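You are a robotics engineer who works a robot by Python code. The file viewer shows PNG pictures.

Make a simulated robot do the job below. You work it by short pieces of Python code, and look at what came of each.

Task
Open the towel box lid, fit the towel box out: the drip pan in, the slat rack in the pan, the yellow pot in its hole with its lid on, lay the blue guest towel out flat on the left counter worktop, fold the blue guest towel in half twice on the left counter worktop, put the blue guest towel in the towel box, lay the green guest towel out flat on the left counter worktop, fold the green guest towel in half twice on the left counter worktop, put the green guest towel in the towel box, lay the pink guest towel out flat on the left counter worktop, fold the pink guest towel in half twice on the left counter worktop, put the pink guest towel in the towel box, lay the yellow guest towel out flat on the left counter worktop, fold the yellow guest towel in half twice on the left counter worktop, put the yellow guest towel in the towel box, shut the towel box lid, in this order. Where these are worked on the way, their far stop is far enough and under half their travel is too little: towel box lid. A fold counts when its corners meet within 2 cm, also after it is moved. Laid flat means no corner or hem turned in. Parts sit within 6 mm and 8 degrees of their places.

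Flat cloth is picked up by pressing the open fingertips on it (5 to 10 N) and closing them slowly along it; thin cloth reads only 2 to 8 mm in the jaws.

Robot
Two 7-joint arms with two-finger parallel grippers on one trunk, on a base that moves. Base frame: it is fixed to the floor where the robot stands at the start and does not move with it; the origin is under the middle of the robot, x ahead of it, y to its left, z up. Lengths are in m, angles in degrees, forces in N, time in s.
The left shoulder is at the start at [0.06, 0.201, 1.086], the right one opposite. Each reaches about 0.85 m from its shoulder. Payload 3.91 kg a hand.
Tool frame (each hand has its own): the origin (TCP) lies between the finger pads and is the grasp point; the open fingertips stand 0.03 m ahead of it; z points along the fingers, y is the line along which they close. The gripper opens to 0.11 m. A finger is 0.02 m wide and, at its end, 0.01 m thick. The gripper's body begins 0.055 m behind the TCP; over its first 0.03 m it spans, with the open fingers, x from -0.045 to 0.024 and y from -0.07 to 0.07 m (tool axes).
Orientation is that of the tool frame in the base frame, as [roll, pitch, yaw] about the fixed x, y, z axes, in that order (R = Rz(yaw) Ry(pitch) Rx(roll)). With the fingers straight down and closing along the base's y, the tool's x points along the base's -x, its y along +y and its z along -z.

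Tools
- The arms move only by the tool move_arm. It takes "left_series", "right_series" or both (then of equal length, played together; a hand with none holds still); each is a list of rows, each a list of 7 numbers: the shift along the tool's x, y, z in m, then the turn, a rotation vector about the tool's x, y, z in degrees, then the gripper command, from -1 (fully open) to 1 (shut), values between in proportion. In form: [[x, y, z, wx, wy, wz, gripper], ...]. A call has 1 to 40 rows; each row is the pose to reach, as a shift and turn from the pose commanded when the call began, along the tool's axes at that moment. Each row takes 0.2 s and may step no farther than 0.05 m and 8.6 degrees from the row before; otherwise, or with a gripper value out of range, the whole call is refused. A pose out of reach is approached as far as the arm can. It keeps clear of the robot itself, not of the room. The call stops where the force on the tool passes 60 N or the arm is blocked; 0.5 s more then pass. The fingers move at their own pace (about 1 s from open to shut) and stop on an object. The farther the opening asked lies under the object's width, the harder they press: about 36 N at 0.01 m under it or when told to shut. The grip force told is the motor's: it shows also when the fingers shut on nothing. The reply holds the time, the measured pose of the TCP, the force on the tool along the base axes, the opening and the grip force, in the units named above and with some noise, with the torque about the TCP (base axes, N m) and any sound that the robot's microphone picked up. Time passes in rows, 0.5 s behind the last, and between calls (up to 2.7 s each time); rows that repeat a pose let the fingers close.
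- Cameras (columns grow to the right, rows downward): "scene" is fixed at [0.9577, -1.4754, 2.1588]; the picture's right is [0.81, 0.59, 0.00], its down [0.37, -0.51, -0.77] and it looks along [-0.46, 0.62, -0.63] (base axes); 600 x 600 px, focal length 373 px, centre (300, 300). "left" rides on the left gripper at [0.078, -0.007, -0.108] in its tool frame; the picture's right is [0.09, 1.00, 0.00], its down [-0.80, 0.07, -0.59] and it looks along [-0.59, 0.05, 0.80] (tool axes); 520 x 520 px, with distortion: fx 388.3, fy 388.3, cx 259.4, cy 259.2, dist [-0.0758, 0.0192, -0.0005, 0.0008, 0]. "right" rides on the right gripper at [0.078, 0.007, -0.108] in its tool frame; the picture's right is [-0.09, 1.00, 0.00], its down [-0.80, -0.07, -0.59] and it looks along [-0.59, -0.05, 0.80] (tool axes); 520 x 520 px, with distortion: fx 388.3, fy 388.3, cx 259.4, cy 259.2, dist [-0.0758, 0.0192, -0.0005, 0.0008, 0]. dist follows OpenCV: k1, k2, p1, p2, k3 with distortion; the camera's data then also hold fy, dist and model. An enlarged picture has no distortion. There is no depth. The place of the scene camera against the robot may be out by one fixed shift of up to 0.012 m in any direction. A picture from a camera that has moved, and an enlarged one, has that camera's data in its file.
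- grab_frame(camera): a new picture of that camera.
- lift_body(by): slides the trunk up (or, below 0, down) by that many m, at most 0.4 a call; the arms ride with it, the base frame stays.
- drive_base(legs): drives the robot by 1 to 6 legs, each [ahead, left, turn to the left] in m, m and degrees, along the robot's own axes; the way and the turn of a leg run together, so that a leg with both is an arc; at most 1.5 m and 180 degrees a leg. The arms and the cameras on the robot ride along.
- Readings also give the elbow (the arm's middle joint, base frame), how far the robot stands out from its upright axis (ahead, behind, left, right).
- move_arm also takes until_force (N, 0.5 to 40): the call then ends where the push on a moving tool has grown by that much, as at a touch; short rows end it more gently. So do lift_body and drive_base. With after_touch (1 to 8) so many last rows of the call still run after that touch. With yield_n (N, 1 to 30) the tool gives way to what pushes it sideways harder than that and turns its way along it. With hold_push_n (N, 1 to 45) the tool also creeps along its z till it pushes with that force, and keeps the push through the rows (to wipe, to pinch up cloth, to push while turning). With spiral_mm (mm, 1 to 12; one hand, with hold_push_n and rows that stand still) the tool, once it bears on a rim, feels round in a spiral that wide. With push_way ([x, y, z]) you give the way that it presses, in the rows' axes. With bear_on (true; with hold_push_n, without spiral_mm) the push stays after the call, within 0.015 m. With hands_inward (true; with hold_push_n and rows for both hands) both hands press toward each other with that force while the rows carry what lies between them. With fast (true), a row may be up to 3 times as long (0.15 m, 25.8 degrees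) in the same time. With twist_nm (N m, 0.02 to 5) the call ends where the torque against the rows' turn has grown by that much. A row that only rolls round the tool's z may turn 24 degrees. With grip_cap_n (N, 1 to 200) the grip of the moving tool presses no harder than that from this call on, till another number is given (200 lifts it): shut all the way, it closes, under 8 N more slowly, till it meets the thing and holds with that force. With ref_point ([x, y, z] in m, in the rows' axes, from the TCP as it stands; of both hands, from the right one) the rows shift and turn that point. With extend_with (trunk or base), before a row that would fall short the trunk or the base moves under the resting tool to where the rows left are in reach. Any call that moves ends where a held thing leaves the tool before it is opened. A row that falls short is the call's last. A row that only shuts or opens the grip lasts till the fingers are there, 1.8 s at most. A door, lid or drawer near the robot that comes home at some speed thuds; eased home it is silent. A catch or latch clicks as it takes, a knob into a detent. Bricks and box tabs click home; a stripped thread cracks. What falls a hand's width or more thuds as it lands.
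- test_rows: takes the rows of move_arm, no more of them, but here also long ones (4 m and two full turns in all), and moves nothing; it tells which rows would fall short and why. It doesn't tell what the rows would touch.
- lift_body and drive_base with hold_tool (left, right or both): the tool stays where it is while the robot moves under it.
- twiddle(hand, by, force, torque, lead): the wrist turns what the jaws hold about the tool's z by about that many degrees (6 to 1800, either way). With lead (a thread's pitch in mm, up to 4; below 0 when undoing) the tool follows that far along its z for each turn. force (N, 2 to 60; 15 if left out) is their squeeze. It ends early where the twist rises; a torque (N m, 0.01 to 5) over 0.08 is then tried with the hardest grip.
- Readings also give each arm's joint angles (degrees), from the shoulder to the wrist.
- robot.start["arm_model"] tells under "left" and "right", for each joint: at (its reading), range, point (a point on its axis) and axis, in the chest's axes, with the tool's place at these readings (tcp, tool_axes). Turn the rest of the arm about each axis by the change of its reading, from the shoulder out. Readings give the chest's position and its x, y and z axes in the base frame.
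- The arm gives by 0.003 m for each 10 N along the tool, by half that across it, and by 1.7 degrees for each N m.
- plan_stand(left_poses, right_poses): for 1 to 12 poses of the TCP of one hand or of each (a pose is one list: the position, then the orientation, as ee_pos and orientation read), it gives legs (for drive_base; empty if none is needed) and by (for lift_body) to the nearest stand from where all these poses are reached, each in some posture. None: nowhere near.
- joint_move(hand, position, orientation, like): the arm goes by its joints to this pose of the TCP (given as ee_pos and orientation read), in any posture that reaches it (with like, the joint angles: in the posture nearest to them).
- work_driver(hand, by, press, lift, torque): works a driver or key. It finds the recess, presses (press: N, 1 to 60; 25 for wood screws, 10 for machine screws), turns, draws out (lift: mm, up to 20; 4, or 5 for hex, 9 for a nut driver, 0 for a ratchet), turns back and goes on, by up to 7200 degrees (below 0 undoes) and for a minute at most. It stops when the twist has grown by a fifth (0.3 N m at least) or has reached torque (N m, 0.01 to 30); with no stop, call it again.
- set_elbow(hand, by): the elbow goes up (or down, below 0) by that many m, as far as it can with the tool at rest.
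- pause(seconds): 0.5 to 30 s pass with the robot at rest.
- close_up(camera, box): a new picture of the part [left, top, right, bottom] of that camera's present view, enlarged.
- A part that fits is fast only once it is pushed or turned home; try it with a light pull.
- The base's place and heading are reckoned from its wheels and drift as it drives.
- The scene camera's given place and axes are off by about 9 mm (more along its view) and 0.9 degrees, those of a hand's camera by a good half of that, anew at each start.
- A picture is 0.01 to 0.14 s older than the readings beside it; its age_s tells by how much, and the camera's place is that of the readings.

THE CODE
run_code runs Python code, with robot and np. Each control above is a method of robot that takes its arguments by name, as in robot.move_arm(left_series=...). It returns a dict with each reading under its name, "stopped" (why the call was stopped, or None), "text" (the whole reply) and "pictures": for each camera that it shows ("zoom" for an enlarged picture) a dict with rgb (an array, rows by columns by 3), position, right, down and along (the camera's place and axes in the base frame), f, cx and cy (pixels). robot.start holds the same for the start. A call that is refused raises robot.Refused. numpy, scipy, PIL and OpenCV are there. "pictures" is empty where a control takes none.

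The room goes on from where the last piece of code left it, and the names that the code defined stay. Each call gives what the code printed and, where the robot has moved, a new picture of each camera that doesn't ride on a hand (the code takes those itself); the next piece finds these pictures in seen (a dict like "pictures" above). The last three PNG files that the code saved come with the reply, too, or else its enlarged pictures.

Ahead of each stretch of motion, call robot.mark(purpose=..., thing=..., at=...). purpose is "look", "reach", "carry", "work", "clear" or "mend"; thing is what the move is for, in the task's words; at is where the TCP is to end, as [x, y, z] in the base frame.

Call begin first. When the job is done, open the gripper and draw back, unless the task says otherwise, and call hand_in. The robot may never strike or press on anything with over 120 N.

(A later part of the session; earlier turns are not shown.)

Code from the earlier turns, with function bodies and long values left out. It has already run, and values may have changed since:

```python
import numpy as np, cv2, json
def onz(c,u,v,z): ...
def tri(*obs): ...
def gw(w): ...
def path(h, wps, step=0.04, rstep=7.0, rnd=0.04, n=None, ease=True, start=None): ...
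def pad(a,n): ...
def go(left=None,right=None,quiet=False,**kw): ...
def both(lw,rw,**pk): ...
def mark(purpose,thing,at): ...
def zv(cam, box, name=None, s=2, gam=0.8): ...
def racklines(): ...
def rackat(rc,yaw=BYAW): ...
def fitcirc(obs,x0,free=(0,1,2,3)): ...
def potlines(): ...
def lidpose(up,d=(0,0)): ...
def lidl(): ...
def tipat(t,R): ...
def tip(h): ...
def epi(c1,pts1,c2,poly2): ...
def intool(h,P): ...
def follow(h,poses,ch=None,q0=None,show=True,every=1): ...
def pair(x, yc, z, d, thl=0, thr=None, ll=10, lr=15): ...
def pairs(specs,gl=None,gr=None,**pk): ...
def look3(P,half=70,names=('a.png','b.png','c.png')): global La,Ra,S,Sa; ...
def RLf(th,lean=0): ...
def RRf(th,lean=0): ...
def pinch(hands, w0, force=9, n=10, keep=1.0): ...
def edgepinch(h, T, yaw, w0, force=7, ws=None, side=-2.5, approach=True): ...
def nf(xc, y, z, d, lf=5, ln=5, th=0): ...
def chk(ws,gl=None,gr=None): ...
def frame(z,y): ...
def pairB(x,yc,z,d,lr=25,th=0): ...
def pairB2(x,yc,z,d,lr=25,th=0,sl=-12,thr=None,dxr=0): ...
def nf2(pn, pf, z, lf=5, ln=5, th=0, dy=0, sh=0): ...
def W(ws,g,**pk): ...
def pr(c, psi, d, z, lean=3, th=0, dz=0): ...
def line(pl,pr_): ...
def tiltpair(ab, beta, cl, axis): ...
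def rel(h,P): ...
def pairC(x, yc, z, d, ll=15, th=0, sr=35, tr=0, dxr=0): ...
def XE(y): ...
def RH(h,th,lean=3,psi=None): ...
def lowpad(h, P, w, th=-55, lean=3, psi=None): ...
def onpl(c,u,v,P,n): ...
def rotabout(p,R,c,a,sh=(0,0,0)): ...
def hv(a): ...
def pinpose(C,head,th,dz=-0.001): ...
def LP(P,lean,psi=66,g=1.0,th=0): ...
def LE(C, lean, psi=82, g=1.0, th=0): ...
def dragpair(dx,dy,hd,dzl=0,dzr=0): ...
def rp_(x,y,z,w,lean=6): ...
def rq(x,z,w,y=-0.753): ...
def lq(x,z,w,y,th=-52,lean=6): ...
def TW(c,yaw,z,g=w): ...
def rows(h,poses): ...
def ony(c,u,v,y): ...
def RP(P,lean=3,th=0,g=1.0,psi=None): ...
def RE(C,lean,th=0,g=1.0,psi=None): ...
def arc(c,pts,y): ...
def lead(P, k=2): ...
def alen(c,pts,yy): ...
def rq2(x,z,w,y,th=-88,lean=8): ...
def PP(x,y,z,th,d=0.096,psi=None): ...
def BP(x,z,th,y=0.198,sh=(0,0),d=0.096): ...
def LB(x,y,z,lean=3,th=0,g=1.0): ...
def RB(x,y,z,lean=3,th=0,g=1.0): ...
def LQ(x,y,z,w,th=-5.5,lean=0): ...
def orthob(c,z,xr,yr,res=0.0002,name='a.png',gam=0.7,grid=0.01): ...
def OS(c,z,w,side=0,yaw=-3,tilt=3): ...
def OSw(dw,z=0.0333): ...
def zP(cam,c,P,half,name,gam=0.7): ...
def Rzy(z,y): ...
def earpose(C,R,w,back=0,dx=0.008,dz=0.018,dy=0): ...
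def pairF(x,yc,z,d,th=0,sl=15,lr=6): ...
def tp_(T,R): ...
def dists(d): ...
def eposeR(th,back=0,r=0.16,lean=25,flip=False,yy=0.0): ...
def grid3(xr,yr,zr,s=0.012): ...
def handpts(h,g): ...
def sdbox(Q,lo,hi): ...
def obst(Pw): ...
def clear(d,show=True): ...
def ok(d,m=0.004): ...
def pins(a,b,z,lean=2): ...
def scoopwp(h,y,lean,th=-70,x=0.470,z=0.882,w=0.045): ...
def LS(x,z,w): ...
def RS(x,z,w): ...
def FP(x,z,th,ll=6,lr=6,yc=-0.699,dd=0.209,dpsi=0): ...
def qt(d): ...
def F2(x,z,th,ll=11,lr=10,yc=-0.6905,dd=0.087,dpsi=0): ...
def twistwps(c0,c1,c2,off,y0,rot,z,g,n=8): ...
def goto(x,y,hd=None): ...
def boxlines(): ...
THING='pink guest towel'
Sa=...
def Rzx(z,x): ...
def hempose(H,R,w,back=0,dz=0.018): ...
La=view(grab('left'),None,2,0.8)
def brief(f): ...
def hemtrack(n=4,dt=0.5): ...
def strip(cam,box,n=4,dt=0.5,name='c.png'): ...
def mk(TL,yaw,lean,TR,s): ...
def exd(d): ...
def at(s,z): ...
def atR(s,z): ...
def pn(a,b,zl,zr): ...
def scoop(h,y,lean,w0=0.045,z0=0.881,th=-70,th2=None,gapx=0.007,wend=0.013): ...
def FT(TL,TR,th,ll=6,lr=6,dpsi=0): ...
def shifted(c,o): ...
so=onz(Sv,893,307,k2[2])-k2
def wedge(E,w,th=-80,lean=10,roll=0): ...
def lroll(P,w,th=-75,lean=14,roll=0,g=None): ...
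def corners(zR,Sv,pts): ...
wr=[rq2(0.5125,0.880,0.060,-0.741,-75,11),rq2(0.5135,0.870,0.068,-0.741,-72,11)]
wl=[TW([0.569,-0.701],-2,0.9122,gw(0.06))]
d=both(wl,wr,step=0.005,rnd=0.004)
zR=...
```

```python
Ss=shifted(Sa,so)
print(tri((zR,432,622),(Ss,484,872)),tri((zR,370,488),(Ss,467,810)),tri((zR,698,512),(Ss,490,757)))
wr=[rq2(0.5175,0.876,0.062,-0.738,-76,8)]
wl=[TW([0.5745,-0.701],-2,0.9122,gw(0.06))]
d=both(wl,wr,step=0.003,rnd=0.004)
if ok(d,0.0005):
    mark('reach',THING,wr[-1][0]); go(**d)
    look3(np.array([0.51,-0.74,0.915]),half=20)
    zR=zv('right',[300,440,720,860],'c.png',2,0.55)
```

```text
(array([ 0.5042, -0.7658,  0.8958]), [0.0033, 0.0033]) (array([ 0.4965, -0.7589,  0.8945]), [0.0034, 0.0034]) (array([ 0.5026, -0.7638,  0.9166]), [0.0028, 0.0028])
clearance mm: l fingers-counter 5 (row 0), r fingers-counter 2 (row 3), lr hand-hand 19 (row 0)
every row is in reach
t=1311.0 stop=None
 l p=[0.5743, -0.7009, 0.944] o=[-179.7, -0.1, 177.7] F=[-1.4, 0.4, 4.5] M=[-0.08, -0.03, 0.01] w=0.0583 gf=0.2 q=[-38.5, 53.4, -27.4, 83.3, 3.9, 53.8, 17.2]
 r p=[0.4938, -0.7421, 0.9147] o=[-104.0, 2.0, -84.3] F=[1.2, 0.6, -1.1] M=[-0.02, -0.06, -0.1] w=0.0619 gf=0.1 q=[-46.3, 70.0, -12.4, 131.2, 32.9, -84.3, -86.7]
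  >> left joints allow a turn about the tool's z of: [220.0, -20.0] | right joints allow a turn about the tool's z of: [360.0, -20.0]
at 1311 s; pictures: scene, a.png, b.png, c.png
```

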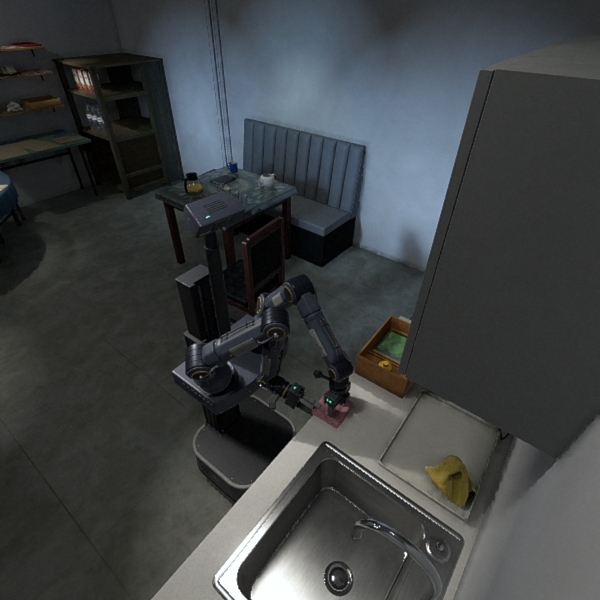

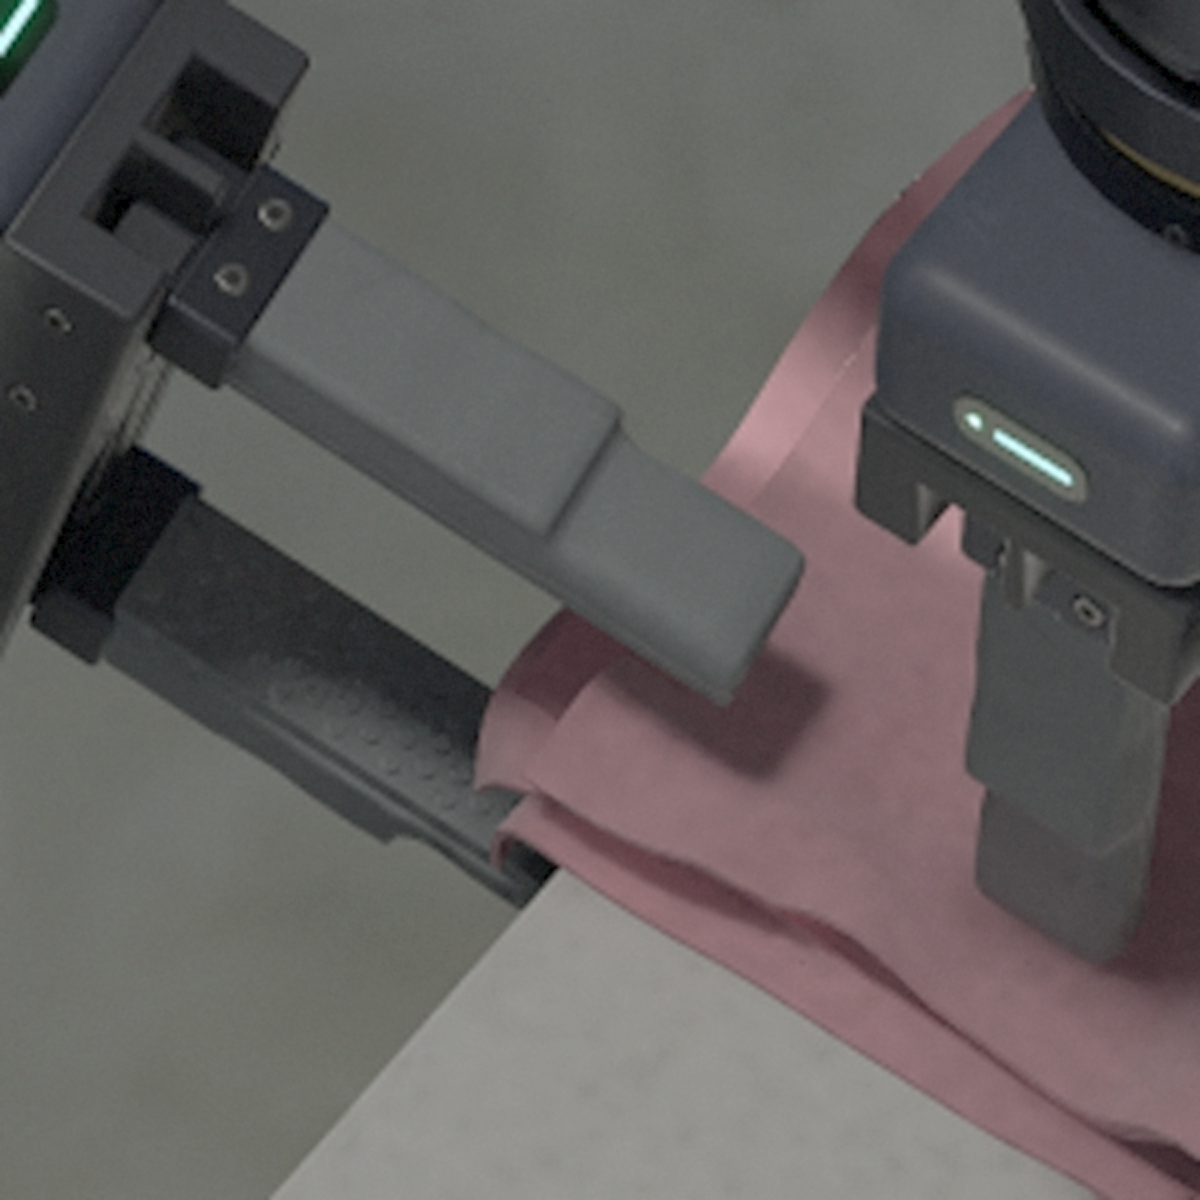

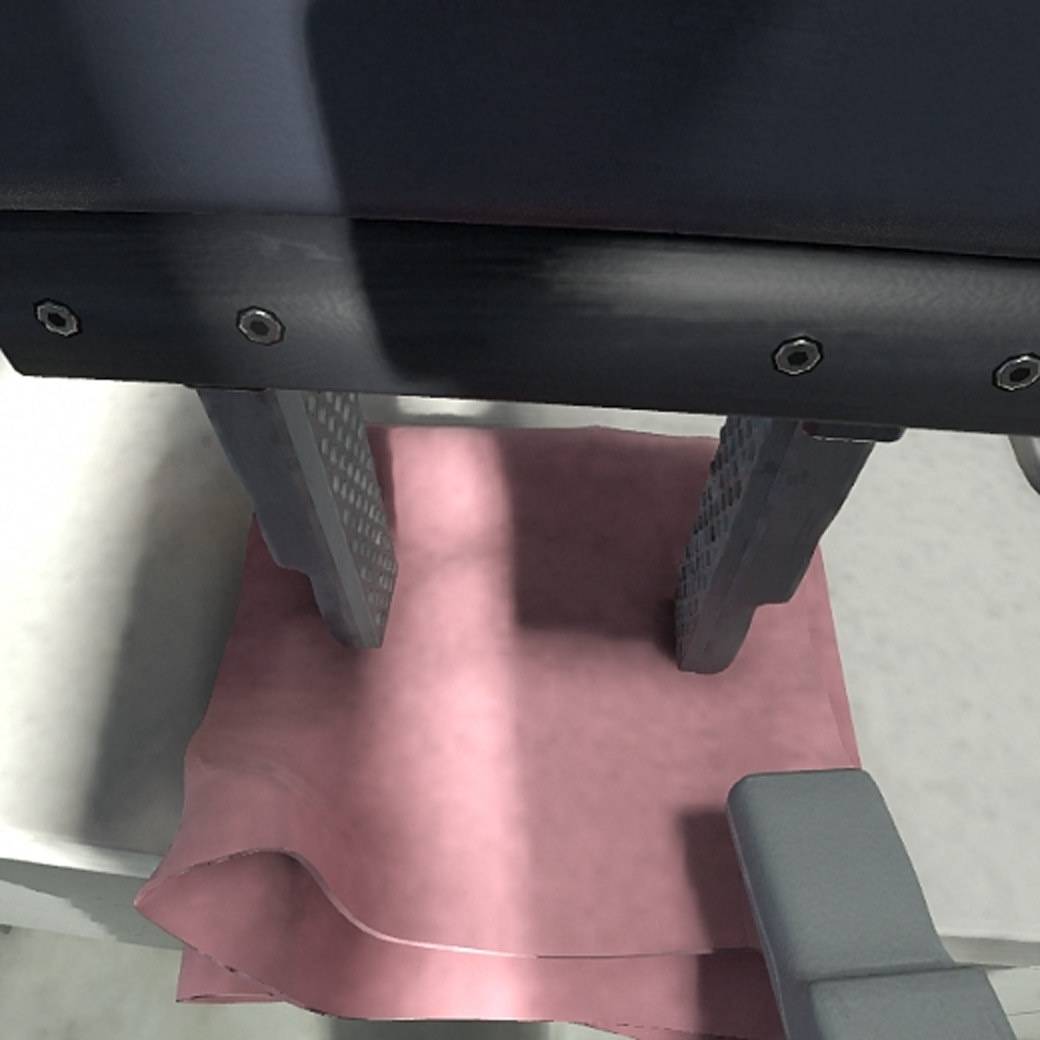

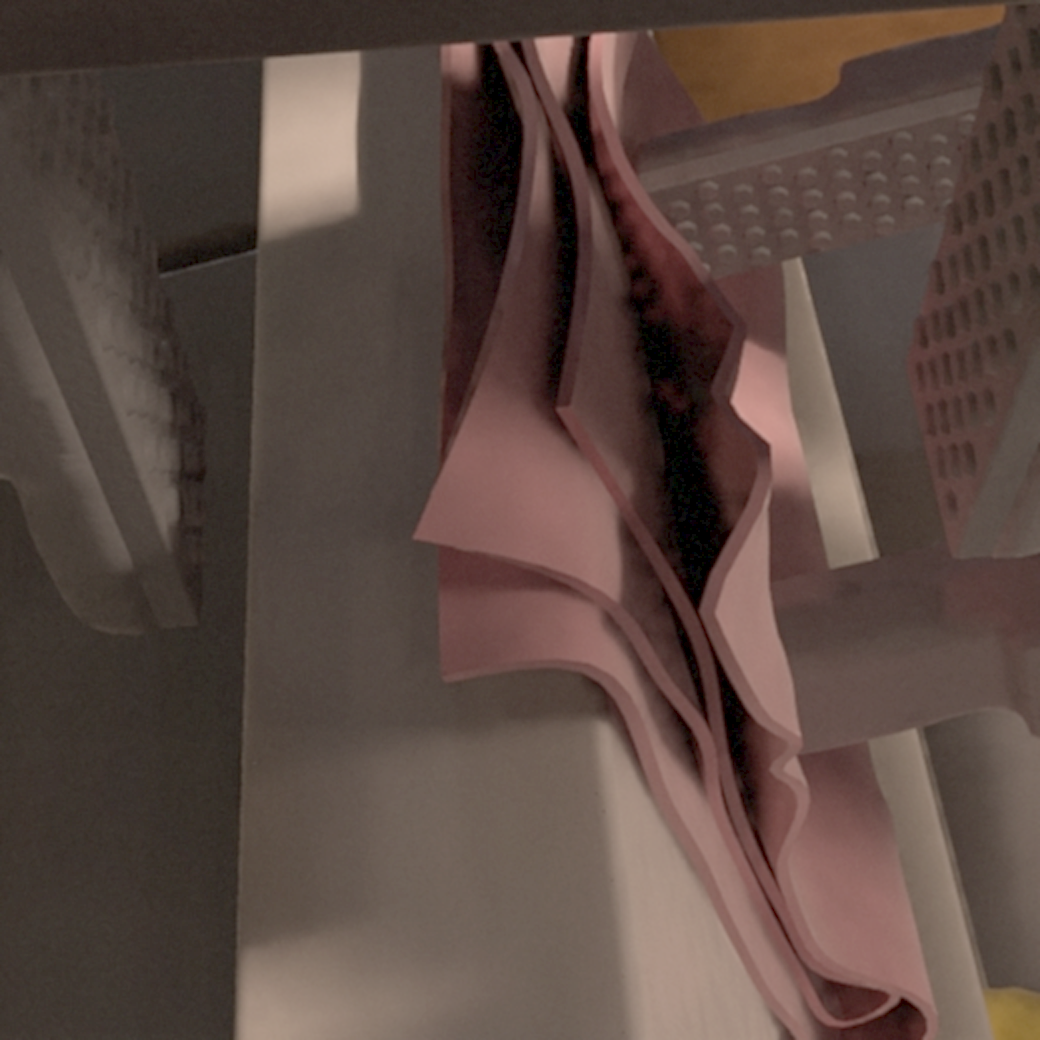

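```python
wr=[rq2(0.5175,0.886,0.052,-0.715,-78,8),rq2(0.5178,0.892,0.048,-0.7135,-79,8)]
d=dict(right=path('right',wr,step=0.009,rnd=0.004))
wr2=[rq2(0.517,0.897,0.044,-0.720,-80,8),rq2(0.5155,0.9035,0.038,-0.730,-81,8),rq2(0.517,0.9068,0.034,-0.7415,-82,8)]
if ok(d,0.0005):
    mark('reach',THING,wr2[-1][0]); go(**d)
    pr_=path('right',wr2,step=0.003,rnd=0.003)
    n=len(pr_)
    pl_=[TW([0.5745-0.005*max(0,(i+1)/n-0.5)*2,-0.701],-2,0.9122,gw(0.06)) for i in range(n)]
    d=dict(left=pl_,right=pr_)
    if ok(d,0.0005): go(**d)
    look3(np.array([0.51,-0.74,0.915]),half=20)
    zR=zv('right',[380,440,720,820],'c.png',2,0.55)
```

```text
clearance mm: r fingers-counter 2 (row 0)
every row is in reach
t=1312.2 stop=None
 r p=[0.491, -0.717, 0.9226] o=[-101.2, 1.5, -84.3] F=[1.1, 0.8, -1.2] M=[-0.01, -0.09, -0.12] w=0.0479 gf=0.1 q=[-49.7, 71.2, -10.2, 128.6, 37.9, -85.6, -88.8]
  >> right joints allow a turn about the tool's z of: [360.0, -10.0]
clearance mm: l fingers-counter 5 (row 0), r fingers-counter 3 (row 11)
every row is in reach
t=1315.0 stop=None
 l p=[0.5701, -0.7004, 0.944] o=[-179.8, 0.1, 177.7] F=[1.2, 0.1, 5.0] M=[-0.08, -0.05, 0.03] w=0.0583 gf=0.0 q=[-39.0, 52.8, -27.5, 84.5, 3.8, 53.1, 17.5]
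 r p=[0.4883, -0.7456, 0.9293] o=[-97.9, 1.0, -84.1] F=[1.2, 0.7, -1.5] M=[0.0, -0.13, -0.11] w=0.0349 gf=0.0 q=[-48.4, 72.5, -13.6, 132.3, 34.7, -91.7, -84.4]
  >> left joints allow a turn about the tool's z of: [230.0, -10.0] | right joints allow a turn about the tool's z of: [360.0, -10.0]
at 1315 s; pictures: scene, a.png, b.png, c.png
```

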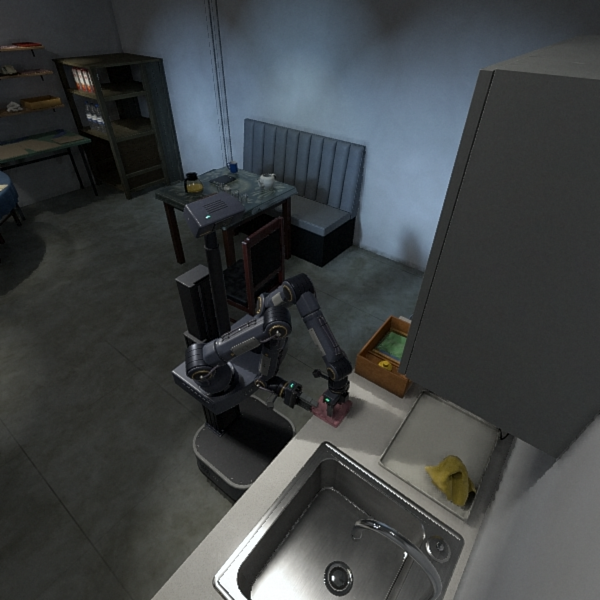

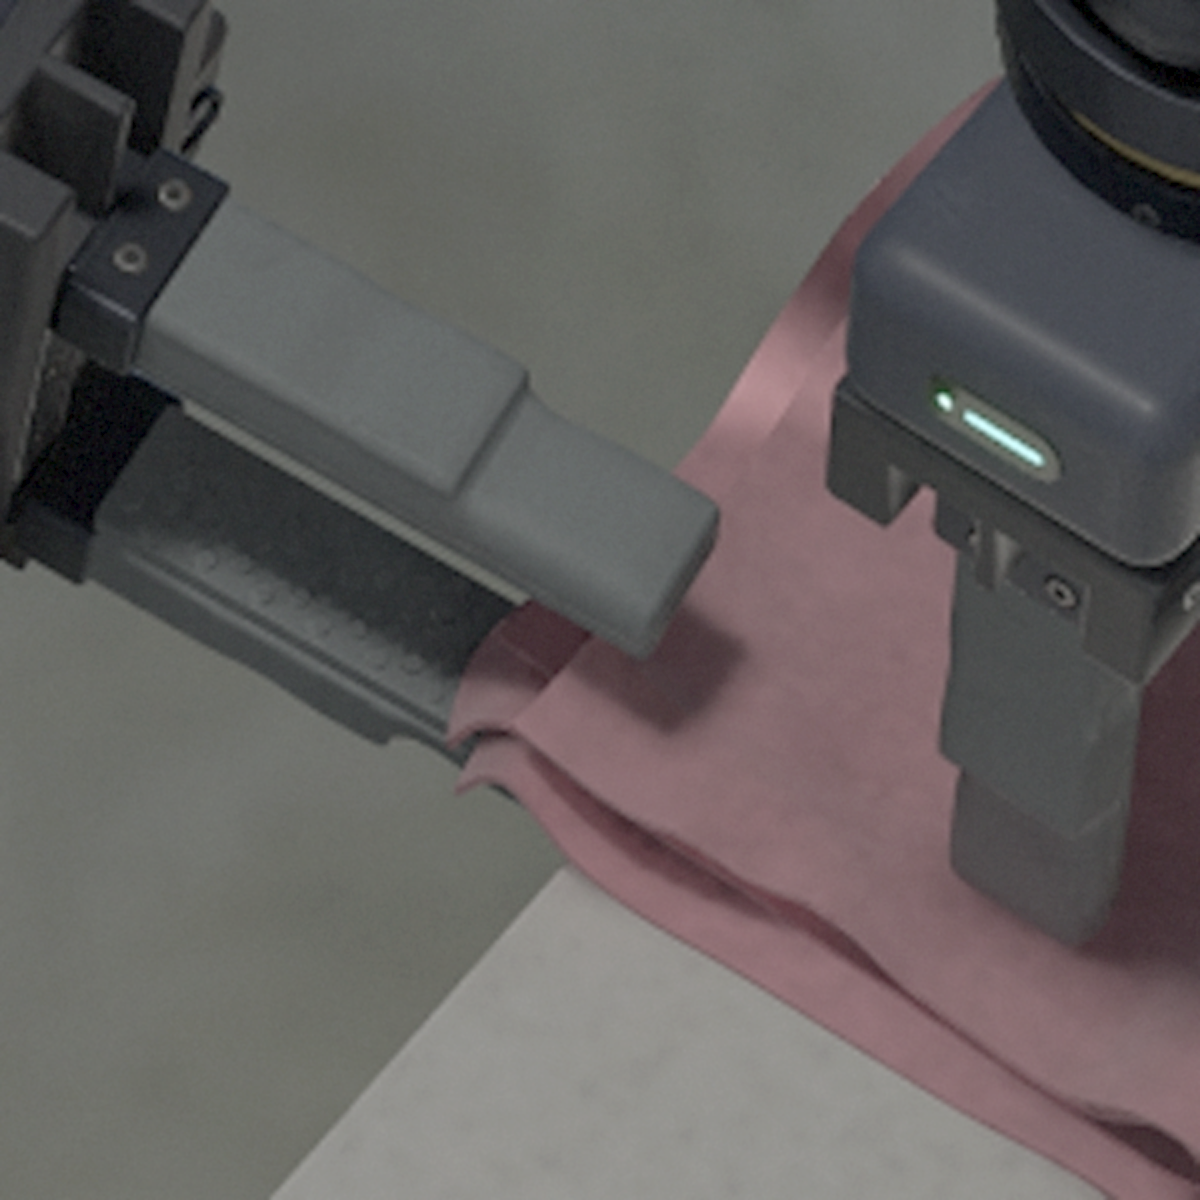

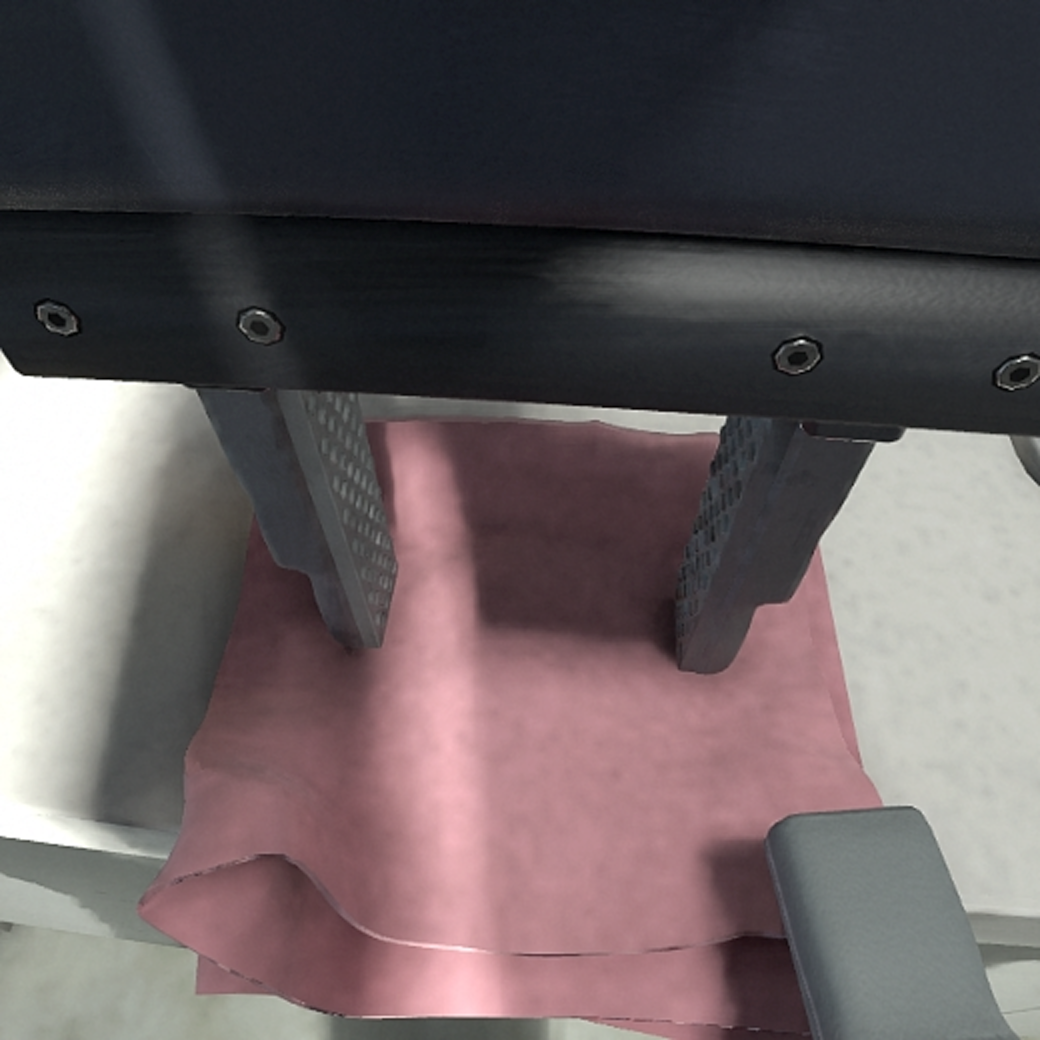

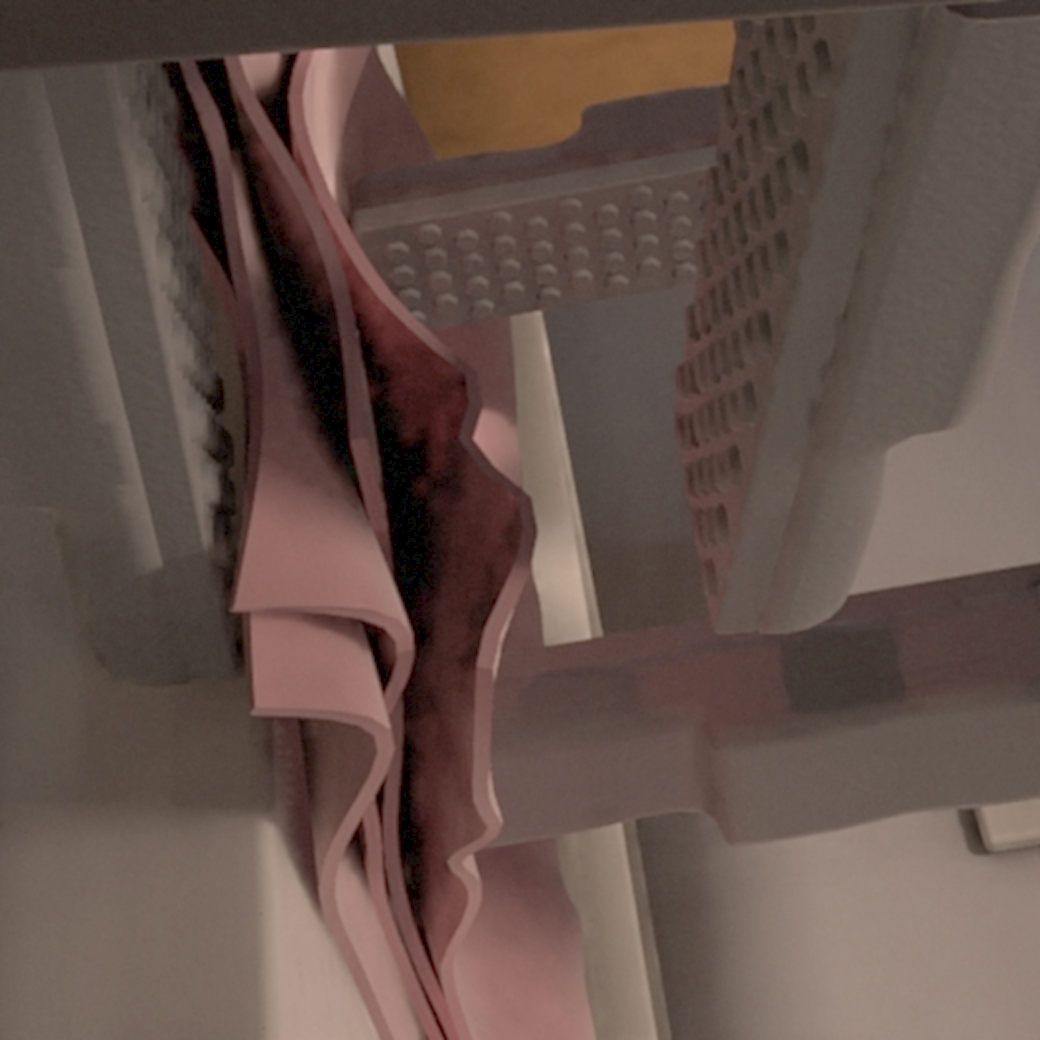

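```python
C=corners(zR,Sa,(('bot',(252,712),(456,793)),('2nd',(233,610),(448,745)),('3rd',(358,440),(502,638)),('top',(484,668),(510,724))))
for k in C: print(k,rel('right',C[k]))
```

```text
bot (array([ 0.4999, -0.7667,  0.9104]), [0.0032, 0.0032])
2nd (array([ 0.4951, -0.7618,  0.9106]), [0.003, 0.003])
3rd (array([ 0.4948, -0.7502,  0.9196]), [0.0027, 0.0027])
top (array([ 0.505 , -0.763 ,  0.9252]), [0.003, 0.003])
bot 2nd [ 4.8 -4.9 -0.1] 6.9
bot 3rd [  5.1 -16.5  -9.2] 19.5
bot top [ -5.1  -3.7 -14.8] 16.1
2nd 3rd [  0.3 -11.6  -9.1] 14.7
2nd top [ -9.9   1.2 -14.7] 17.8
3rd top [-10.2  12.8  -5.6] 17.3
bot [ 22.5  17.  -18.1]
2nd [ 17.2  17.6 -22.4]
3rd [  5.4   8.7 -22.8]
top [ 19.1   1.7 -14.8]
at 1315 s; pictures: none, as the robot has not moved
```

```python
wr=[rq2(0.5142,0.908,0.024,-0.742,-81,8.5),rq2(0.514,0.9095,0.012,-0.742,-78,9.5)]
P_=path('right',wr,step=0.002,rnd=0.002)
P_=lead(P_,1)
mark('reach',THING,wr[-1][0]); go(right=P_)
look3(np.array([0.51,-0.74,0.915]),half=20)
zR=zv('right',[420,440,660,820],'c.png',2,0.55)
```

```text
t=1316.8 stop=None
 r p=[0.484, -0.7466, 0.923] o=[-101.8, 2.0, -83.0] F=[1.3, 0.9, -0.9] M=[-0.03, -0.03, -0.13] w=0.0112 gf=0.0 q=[-47.7, 70.7, -13.6, 133.7, 32.2, -88.1, -84.2]
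  >> right joints allow a turn about the tool's z of: [360.0, -10.0]
at 1317 s; pictures: scene, a.png, b.png, c.png
```

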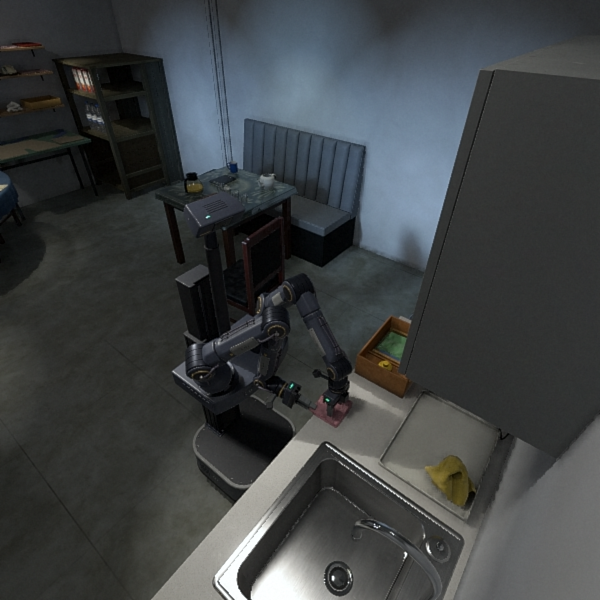

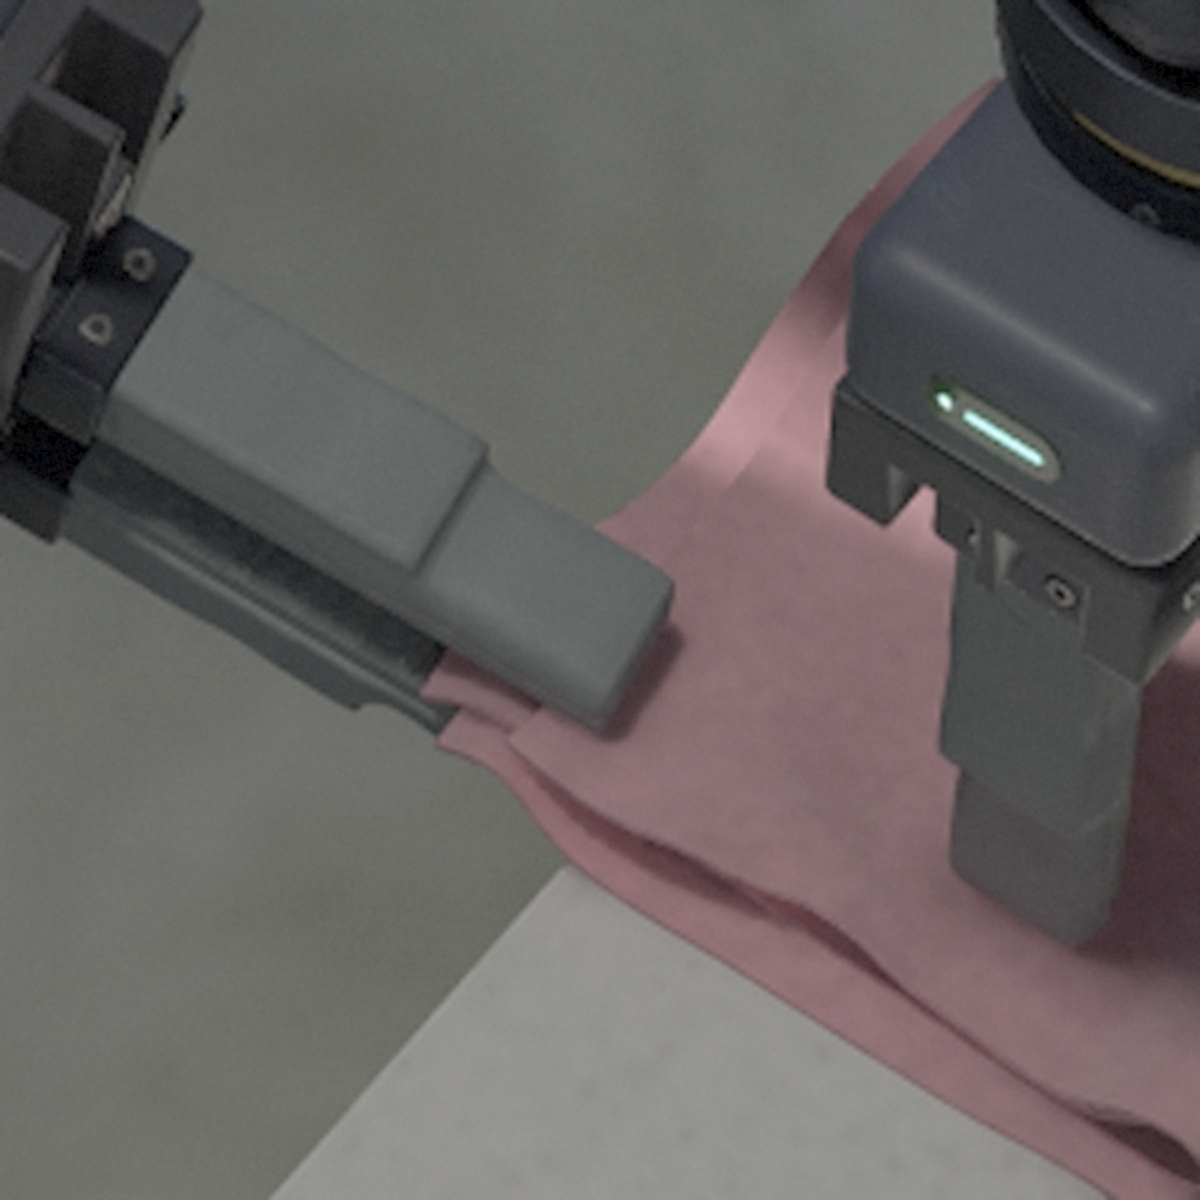

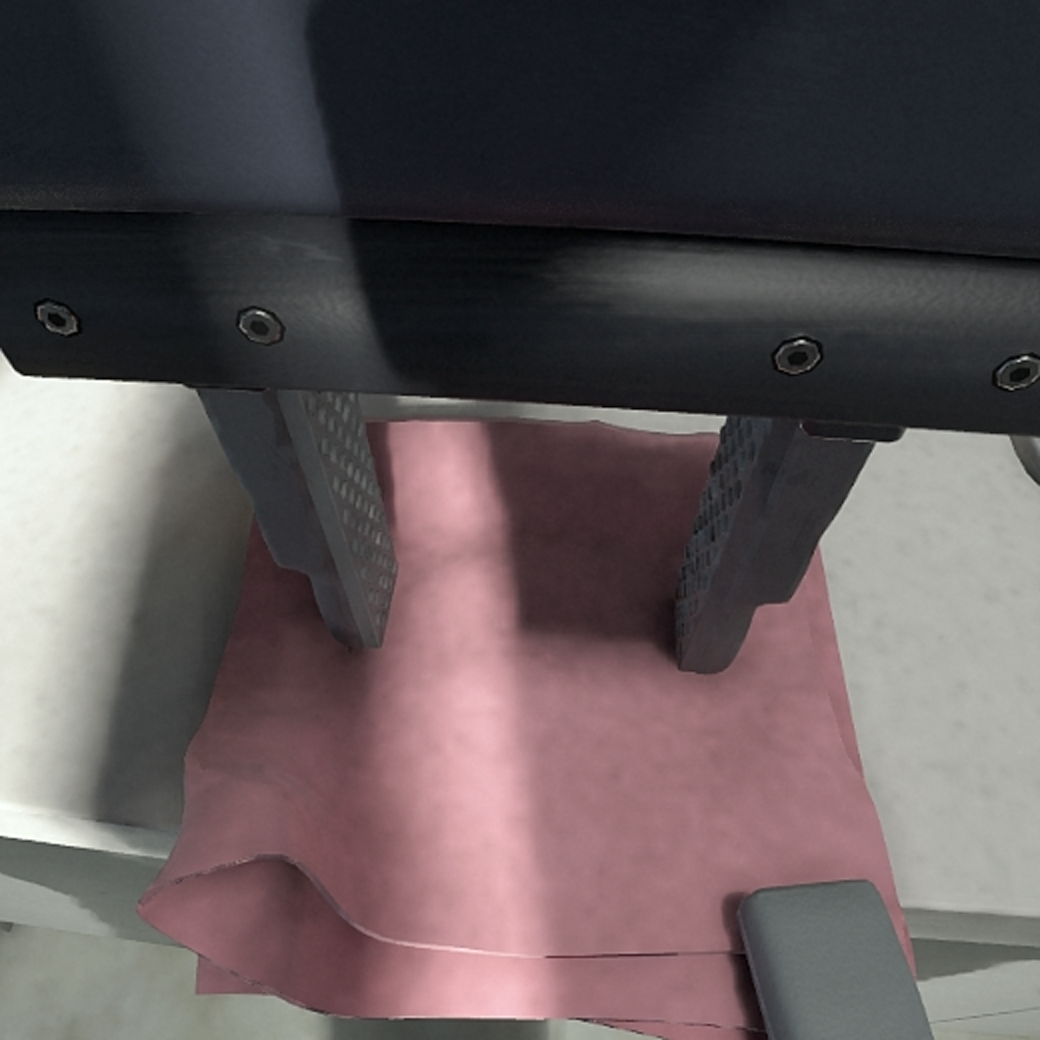

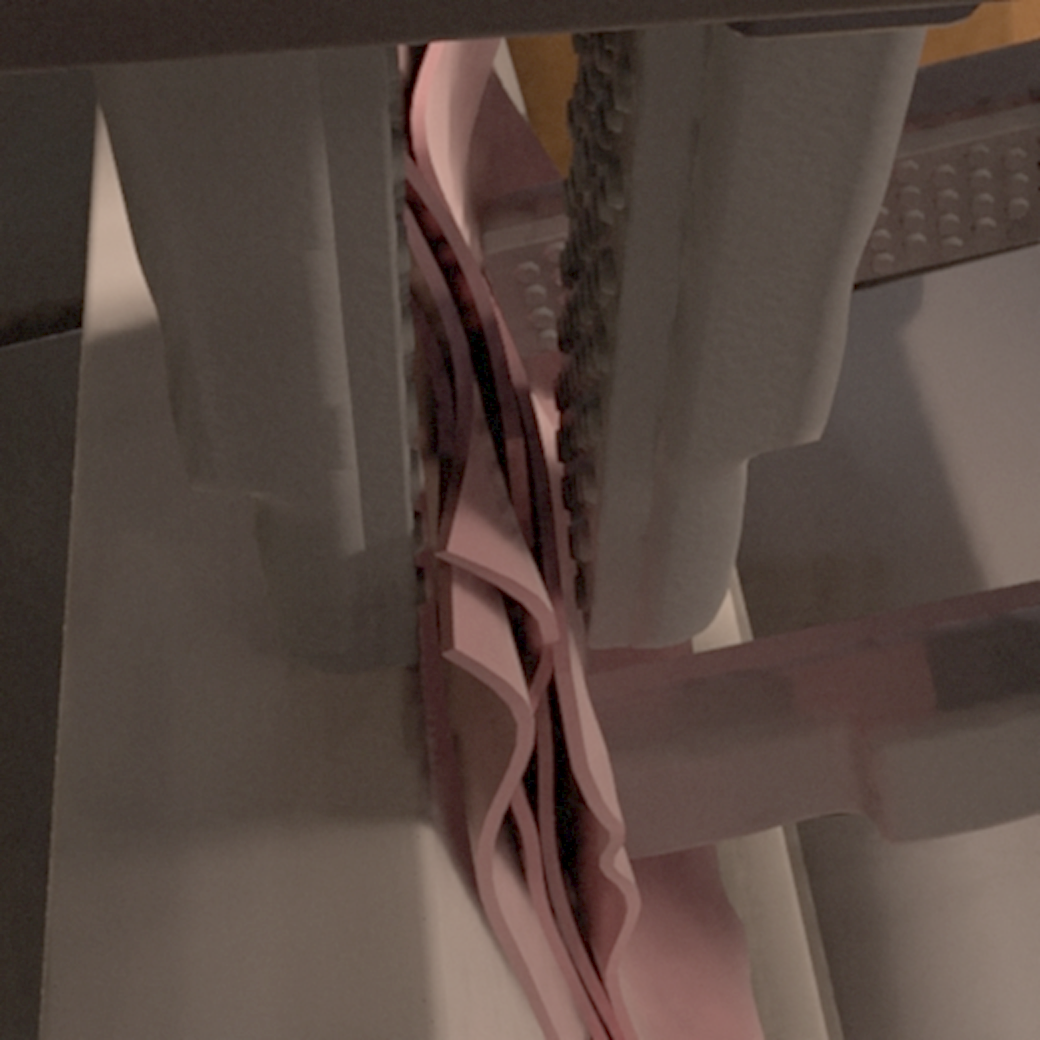

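```python
print(onz(La,197,992,0.907),onz(La,140,908,0.93),onz(La,265,855,0.936))
w_=rq2(0.514,0.9105,0.004,-0.742,-77,10); w_=(w_[0],w_[1],1.0)
P_=pad(path('right',[w_],step=0.002),5)
mark('reach',THING,w_[0]); go(right=P_)
w2_=(w_[0]+np.array([-0.013,0.0005,0]),w_[1],1.0)
d=both([TW([0.5565,-0.7005],-2,0.9122,gw(0.06))],[w2_],step=0.004)
if ok(d,0.0005):
    mark('work',THING,w2_[0]); go(**d)
look3(np.array([0.53,-0.70,0.915]),half=34)
zR=zv('right',[420,440,660,820],'c.png',2,0.55)
```

```text
[ 0.4998 -0.6479  0.907 ] [ 0.5088 -0.6448  0.93  ] [ 0.5163 -0.6636  0.936 ]
t=1317.9 stop=None
 r p=[0.4835, -0.747, 0.9206] o=[-102.6, 2.2, -82.6] F=[1.2, 0.5, 0.3] M=[0.0, -0.09, -0.12] w=0.0040 gf=28.2 q=[-46.5, 70.4, -13.0, 134.0, 31.0, -88.1, -84.7]
  >> right joints allow a turn about the tool's z of: [360.0, -10.0]
clearance mm: l fingers-counter 5 (row 0), r fingers-counter 8 (row 0)
every row is in reach
t=1319.3 stop=None
 l p=[0.5576, -0.7003, 0.944] o=[-179.7, 0.1, 177.7] F=[0.7, 0.1, 4.7] M=[-0.09, -0.04, 0.01] w=0.0583 gf=0.0 q=[-40.2, 51.5, -27.7, 87.5, 3.6, 51.7, 18.1]
 r p=[0.4705, -0.7466, 0.9211] o=[-102.6, 2.2, -82.6] F=[1.6, 0.9, -0.3] M=[0.0, -0.11, -0.12] w=0.0040 gf=28.4 q=[-47.6, 71.1, -11.7, 135.6, 32.9, -90.0, -83.9]
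  >> left joints allow a turn about the tool's z of: [230.0, -20.0] | right joints allow a turn about the tool's z of: [360.0, -10.0]
at 1319 s; pictures: scene, a.png, b.png, c.png
```

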